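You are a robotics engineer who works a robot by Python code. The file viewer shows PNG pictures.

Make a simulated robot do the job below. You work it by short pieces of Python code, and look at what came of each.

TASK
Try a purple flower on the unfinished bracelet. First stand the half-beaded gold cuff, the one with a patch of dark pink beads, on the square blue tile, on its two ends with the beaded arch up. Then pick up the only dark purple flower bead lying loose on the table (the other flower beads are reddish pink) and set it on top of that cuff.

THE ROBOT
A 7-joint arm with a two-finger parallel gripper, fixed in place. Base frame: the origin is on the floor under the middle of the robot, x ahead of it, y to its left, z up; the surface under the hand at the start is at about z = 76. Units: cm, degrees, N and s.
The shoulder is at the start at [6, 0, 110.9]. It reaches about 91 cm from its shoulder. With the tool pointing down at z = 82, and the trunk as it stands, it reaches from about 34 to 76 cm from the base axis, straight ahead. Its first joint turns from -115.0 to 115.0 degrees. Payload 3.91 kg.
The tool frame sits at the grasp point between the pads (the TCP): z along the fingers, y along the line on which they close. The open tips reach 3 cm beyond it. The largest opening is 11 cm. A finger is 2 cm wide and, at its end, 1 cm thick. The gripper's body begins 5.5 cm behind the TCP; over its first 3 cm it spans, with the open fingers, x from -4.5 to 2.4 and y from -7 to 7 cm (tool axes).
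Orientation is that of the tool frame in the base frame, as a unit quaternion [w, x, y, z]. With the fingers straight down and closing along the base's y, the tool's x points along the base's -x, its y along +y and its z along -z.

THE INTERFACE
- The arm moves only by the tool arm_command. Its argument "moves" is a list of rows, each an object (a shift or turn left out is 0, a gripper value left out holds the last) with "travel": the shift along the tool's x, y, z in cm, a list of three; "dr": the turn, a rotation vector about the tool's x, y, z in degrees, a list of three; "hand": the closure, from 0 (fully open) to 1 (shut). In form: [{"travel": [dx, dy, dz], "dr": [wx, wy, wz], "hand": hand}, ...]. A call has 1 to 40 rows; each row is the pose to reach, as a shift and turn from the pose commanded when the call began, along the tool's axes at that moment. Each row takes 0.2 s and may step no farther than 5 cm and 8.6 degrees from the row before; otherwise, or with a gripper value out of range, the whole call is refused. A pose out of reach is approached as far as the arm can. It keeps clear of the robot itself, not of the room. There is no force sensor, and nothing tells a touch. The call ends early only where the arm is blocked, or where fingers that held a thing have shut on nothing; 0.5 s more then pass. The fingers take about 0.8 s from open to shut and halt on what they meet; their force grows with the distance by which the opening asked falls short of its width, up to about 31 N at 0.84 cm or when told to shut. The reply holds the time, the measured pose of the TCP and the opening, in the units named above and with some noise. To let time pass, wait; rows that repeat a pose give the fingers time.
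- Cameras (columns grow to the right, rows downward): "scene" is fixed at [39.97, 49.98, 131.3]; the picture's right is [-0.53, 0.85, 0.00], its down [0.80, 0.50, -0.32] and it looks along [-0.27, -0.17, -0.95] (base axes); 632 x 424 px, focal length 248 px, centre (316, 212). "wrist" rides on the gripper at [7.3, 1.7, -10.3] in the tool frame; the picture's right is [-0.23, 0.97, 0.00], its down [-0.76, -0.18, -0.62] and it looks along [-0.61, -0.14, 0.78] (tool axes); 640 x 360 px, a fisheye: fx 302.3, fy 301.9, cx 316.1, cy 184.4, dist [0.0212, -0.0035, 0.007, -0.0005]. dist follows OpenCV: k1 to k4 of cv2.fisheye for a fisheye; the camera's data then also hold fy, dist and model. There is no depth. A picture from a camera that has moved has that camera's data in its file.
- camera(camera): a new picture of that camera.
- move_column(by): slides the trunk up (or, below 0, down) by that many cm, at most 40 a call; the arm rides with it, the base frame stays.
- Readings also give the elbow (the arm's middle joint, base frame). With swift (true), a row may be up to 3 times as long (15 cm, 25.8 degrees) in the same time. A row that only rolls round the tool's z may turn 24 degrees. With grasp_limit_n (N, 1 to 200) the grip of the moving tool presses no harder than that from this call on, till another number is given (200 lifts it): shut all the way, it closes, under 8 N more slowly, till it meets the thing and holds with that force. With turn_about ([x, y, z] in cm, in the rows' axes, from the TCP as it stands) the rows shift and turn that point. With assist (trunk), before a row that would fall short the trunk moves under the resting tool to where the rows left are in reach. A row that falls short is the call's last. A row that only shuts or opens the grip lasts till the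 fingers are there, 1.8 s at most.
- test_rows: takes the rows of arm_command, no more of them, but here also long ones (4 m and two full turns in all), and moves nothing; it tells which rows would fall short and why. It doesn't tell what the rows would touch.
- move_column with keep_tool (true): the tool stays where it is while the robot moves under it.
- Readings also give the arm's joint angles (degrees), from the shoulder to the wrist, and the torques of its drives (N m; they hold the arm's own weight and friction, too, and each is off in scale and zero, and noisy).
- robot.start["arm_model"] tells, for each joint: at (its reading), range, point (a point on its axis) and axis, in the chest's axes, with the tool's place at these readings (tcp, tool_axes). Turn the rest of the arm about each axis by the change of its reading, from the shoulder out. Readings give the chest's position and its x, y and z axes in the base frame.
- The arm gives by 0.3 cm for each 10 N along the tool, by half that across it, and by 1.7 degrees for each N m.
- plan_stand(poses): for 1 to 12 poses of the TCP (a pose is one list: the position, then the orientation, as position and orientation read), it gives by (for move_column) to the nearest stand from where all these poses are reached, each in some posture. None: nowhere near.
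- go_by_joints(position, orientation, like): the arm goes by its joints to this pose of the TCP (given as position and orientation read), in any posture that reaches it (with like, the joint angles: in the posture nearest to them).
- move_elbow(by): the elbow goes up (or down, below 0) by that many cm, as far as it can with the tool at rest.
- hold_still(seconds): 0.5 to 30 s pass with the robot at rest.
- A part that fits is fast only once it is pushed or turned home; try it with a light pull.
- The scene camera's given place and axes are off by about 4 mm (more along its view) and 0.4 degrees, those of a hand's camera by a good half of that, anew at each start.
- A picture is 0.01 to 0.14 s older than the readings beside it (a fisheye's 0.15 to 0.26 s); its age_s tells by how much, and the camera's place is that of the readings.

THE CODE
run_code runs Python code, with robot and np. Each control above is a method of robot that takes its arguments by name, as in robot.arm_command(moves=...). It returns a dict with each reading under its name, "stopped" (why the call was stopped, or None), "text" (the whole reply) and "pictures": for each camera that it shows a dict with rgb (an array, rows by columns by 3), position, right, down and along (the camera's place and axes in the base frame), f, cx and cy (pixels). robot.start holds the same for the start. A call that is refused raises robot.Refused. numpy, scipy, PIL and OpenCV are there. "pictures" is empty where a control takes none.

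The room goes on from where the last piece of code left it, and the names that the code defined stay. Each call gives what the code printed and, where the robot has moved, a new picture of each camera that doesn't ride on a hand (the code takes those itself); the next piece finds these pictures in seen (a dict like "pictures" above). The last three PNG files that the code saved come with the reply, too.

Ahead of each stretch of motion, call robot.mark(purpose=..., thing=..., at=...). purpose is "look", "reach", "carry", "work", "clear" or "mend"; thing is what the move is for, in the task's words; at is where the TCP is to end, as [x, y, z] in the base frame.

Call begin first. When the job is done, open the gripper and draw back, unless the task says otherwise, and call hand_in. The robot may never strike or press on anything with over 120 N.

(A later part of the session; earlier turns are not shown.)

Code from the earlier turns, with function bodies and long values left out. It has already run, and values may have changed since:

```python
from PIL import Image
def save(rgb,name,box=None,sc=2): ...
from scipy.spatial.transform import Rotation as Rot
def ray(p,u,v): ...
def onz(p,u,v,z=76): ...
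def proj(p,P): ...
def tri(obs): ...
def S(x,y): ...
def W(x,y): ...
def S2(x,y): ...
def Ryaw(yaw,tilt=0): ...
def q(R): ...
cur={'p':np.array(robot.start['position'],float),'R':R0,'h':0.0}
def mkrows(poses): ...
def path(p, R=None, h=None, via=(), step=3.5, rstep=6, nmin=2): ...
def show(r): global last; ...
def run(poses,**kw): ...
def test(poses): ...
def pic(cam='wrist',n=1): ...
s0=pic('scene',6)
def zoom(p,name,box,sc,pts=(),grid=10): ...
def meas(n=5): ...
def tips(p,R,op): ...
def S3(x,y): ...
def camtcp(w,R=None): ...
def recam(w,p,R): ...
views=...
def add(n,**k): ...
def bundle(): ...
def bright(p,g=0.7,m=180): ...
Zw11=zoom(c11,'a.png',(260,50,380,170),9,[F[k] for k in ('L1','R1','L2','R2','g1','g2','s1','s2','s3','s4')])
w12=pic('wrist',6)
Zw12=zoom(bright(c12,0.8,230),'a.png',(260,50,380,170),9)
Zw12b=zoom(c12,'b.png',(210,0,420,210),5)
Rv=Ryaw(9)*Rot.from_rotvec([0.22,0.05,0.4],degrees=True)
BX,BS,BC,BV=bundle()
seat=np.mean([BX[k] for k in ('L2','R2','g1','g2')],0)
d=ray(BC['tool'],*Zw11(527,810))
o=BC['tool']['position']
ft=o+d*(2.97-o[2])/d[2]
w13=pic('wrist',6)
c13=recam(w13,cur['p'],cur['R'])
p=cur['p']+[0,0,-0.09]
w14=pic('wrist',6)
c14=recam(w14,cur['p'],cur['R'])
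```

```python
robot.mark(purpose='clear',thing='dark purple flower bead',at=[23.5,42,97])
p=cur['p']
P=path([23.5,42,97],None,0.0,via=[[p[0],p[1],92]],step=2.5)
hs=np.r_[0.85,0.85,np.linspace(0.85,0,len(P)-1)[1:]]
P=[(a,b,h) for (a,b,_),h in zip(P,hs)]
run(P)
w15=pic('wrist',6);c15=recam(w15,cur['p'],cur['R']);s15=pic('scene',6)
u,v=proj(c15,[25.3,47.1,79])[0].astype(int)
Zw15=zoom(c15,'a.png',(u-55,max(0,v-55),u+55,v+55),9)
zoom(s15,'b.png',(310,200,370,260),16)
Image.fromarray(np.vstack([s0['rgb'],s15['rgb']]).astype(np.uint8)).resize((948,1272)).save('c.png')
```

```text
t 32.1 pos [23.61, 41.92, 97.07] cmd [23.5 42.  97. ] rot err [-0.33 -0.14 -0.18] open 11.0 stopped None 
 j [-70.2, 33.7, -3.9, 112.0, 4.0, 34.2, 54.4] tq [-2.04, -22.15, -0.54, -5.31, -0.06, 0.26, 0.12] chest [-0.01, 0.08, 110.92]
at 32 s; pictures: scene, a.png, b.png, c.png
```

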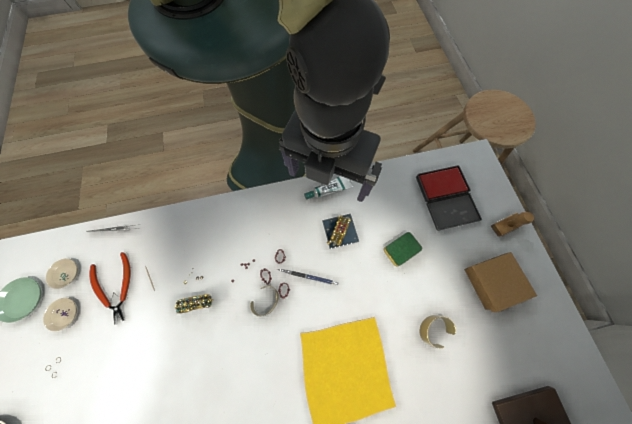

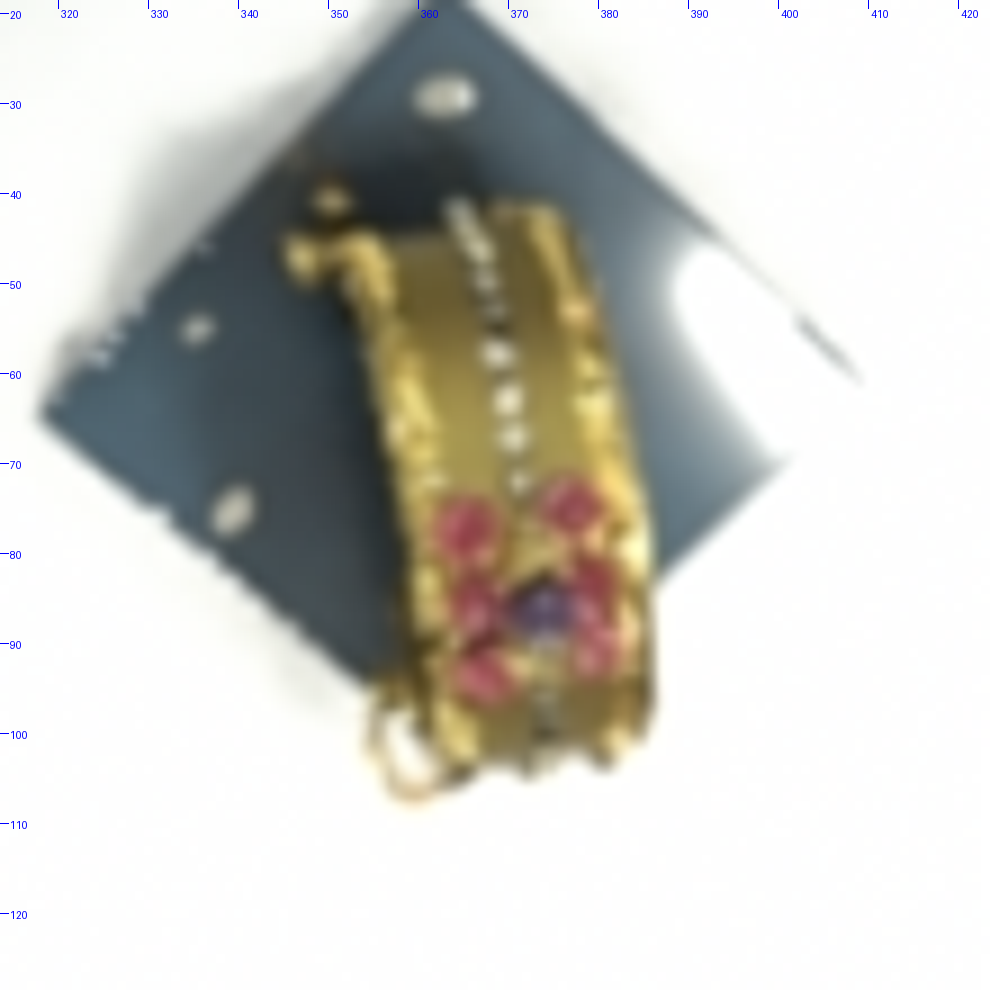

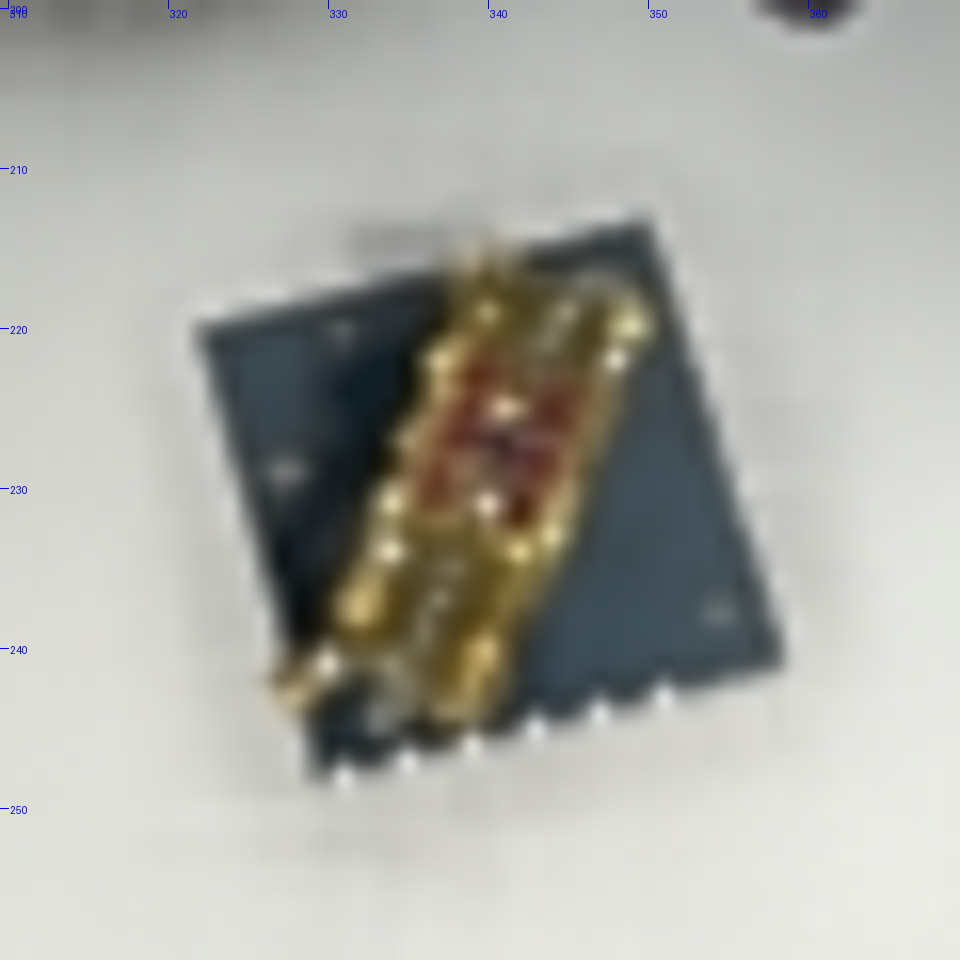

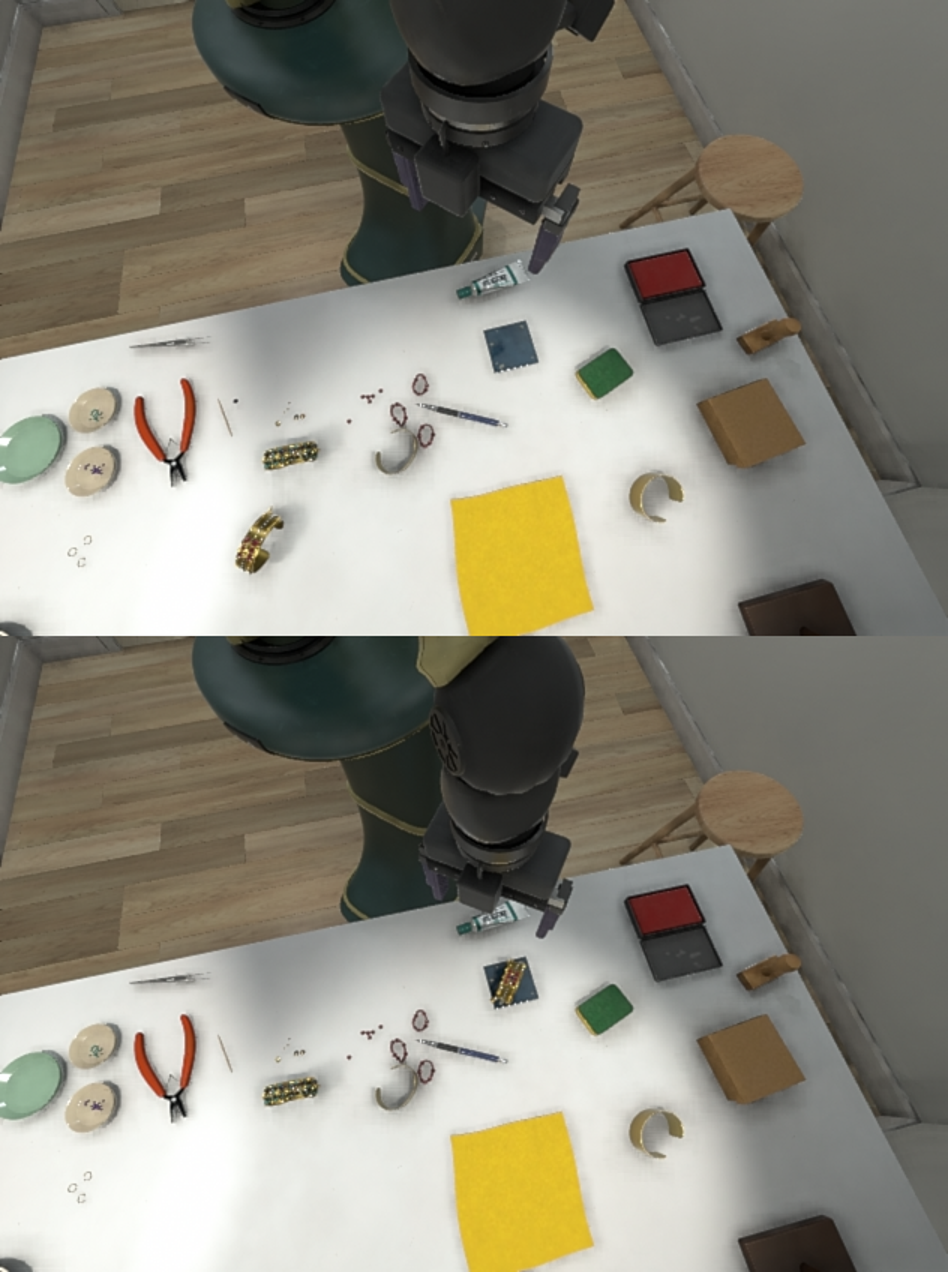

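Request:
hand_in()

```text
Handed in.
```

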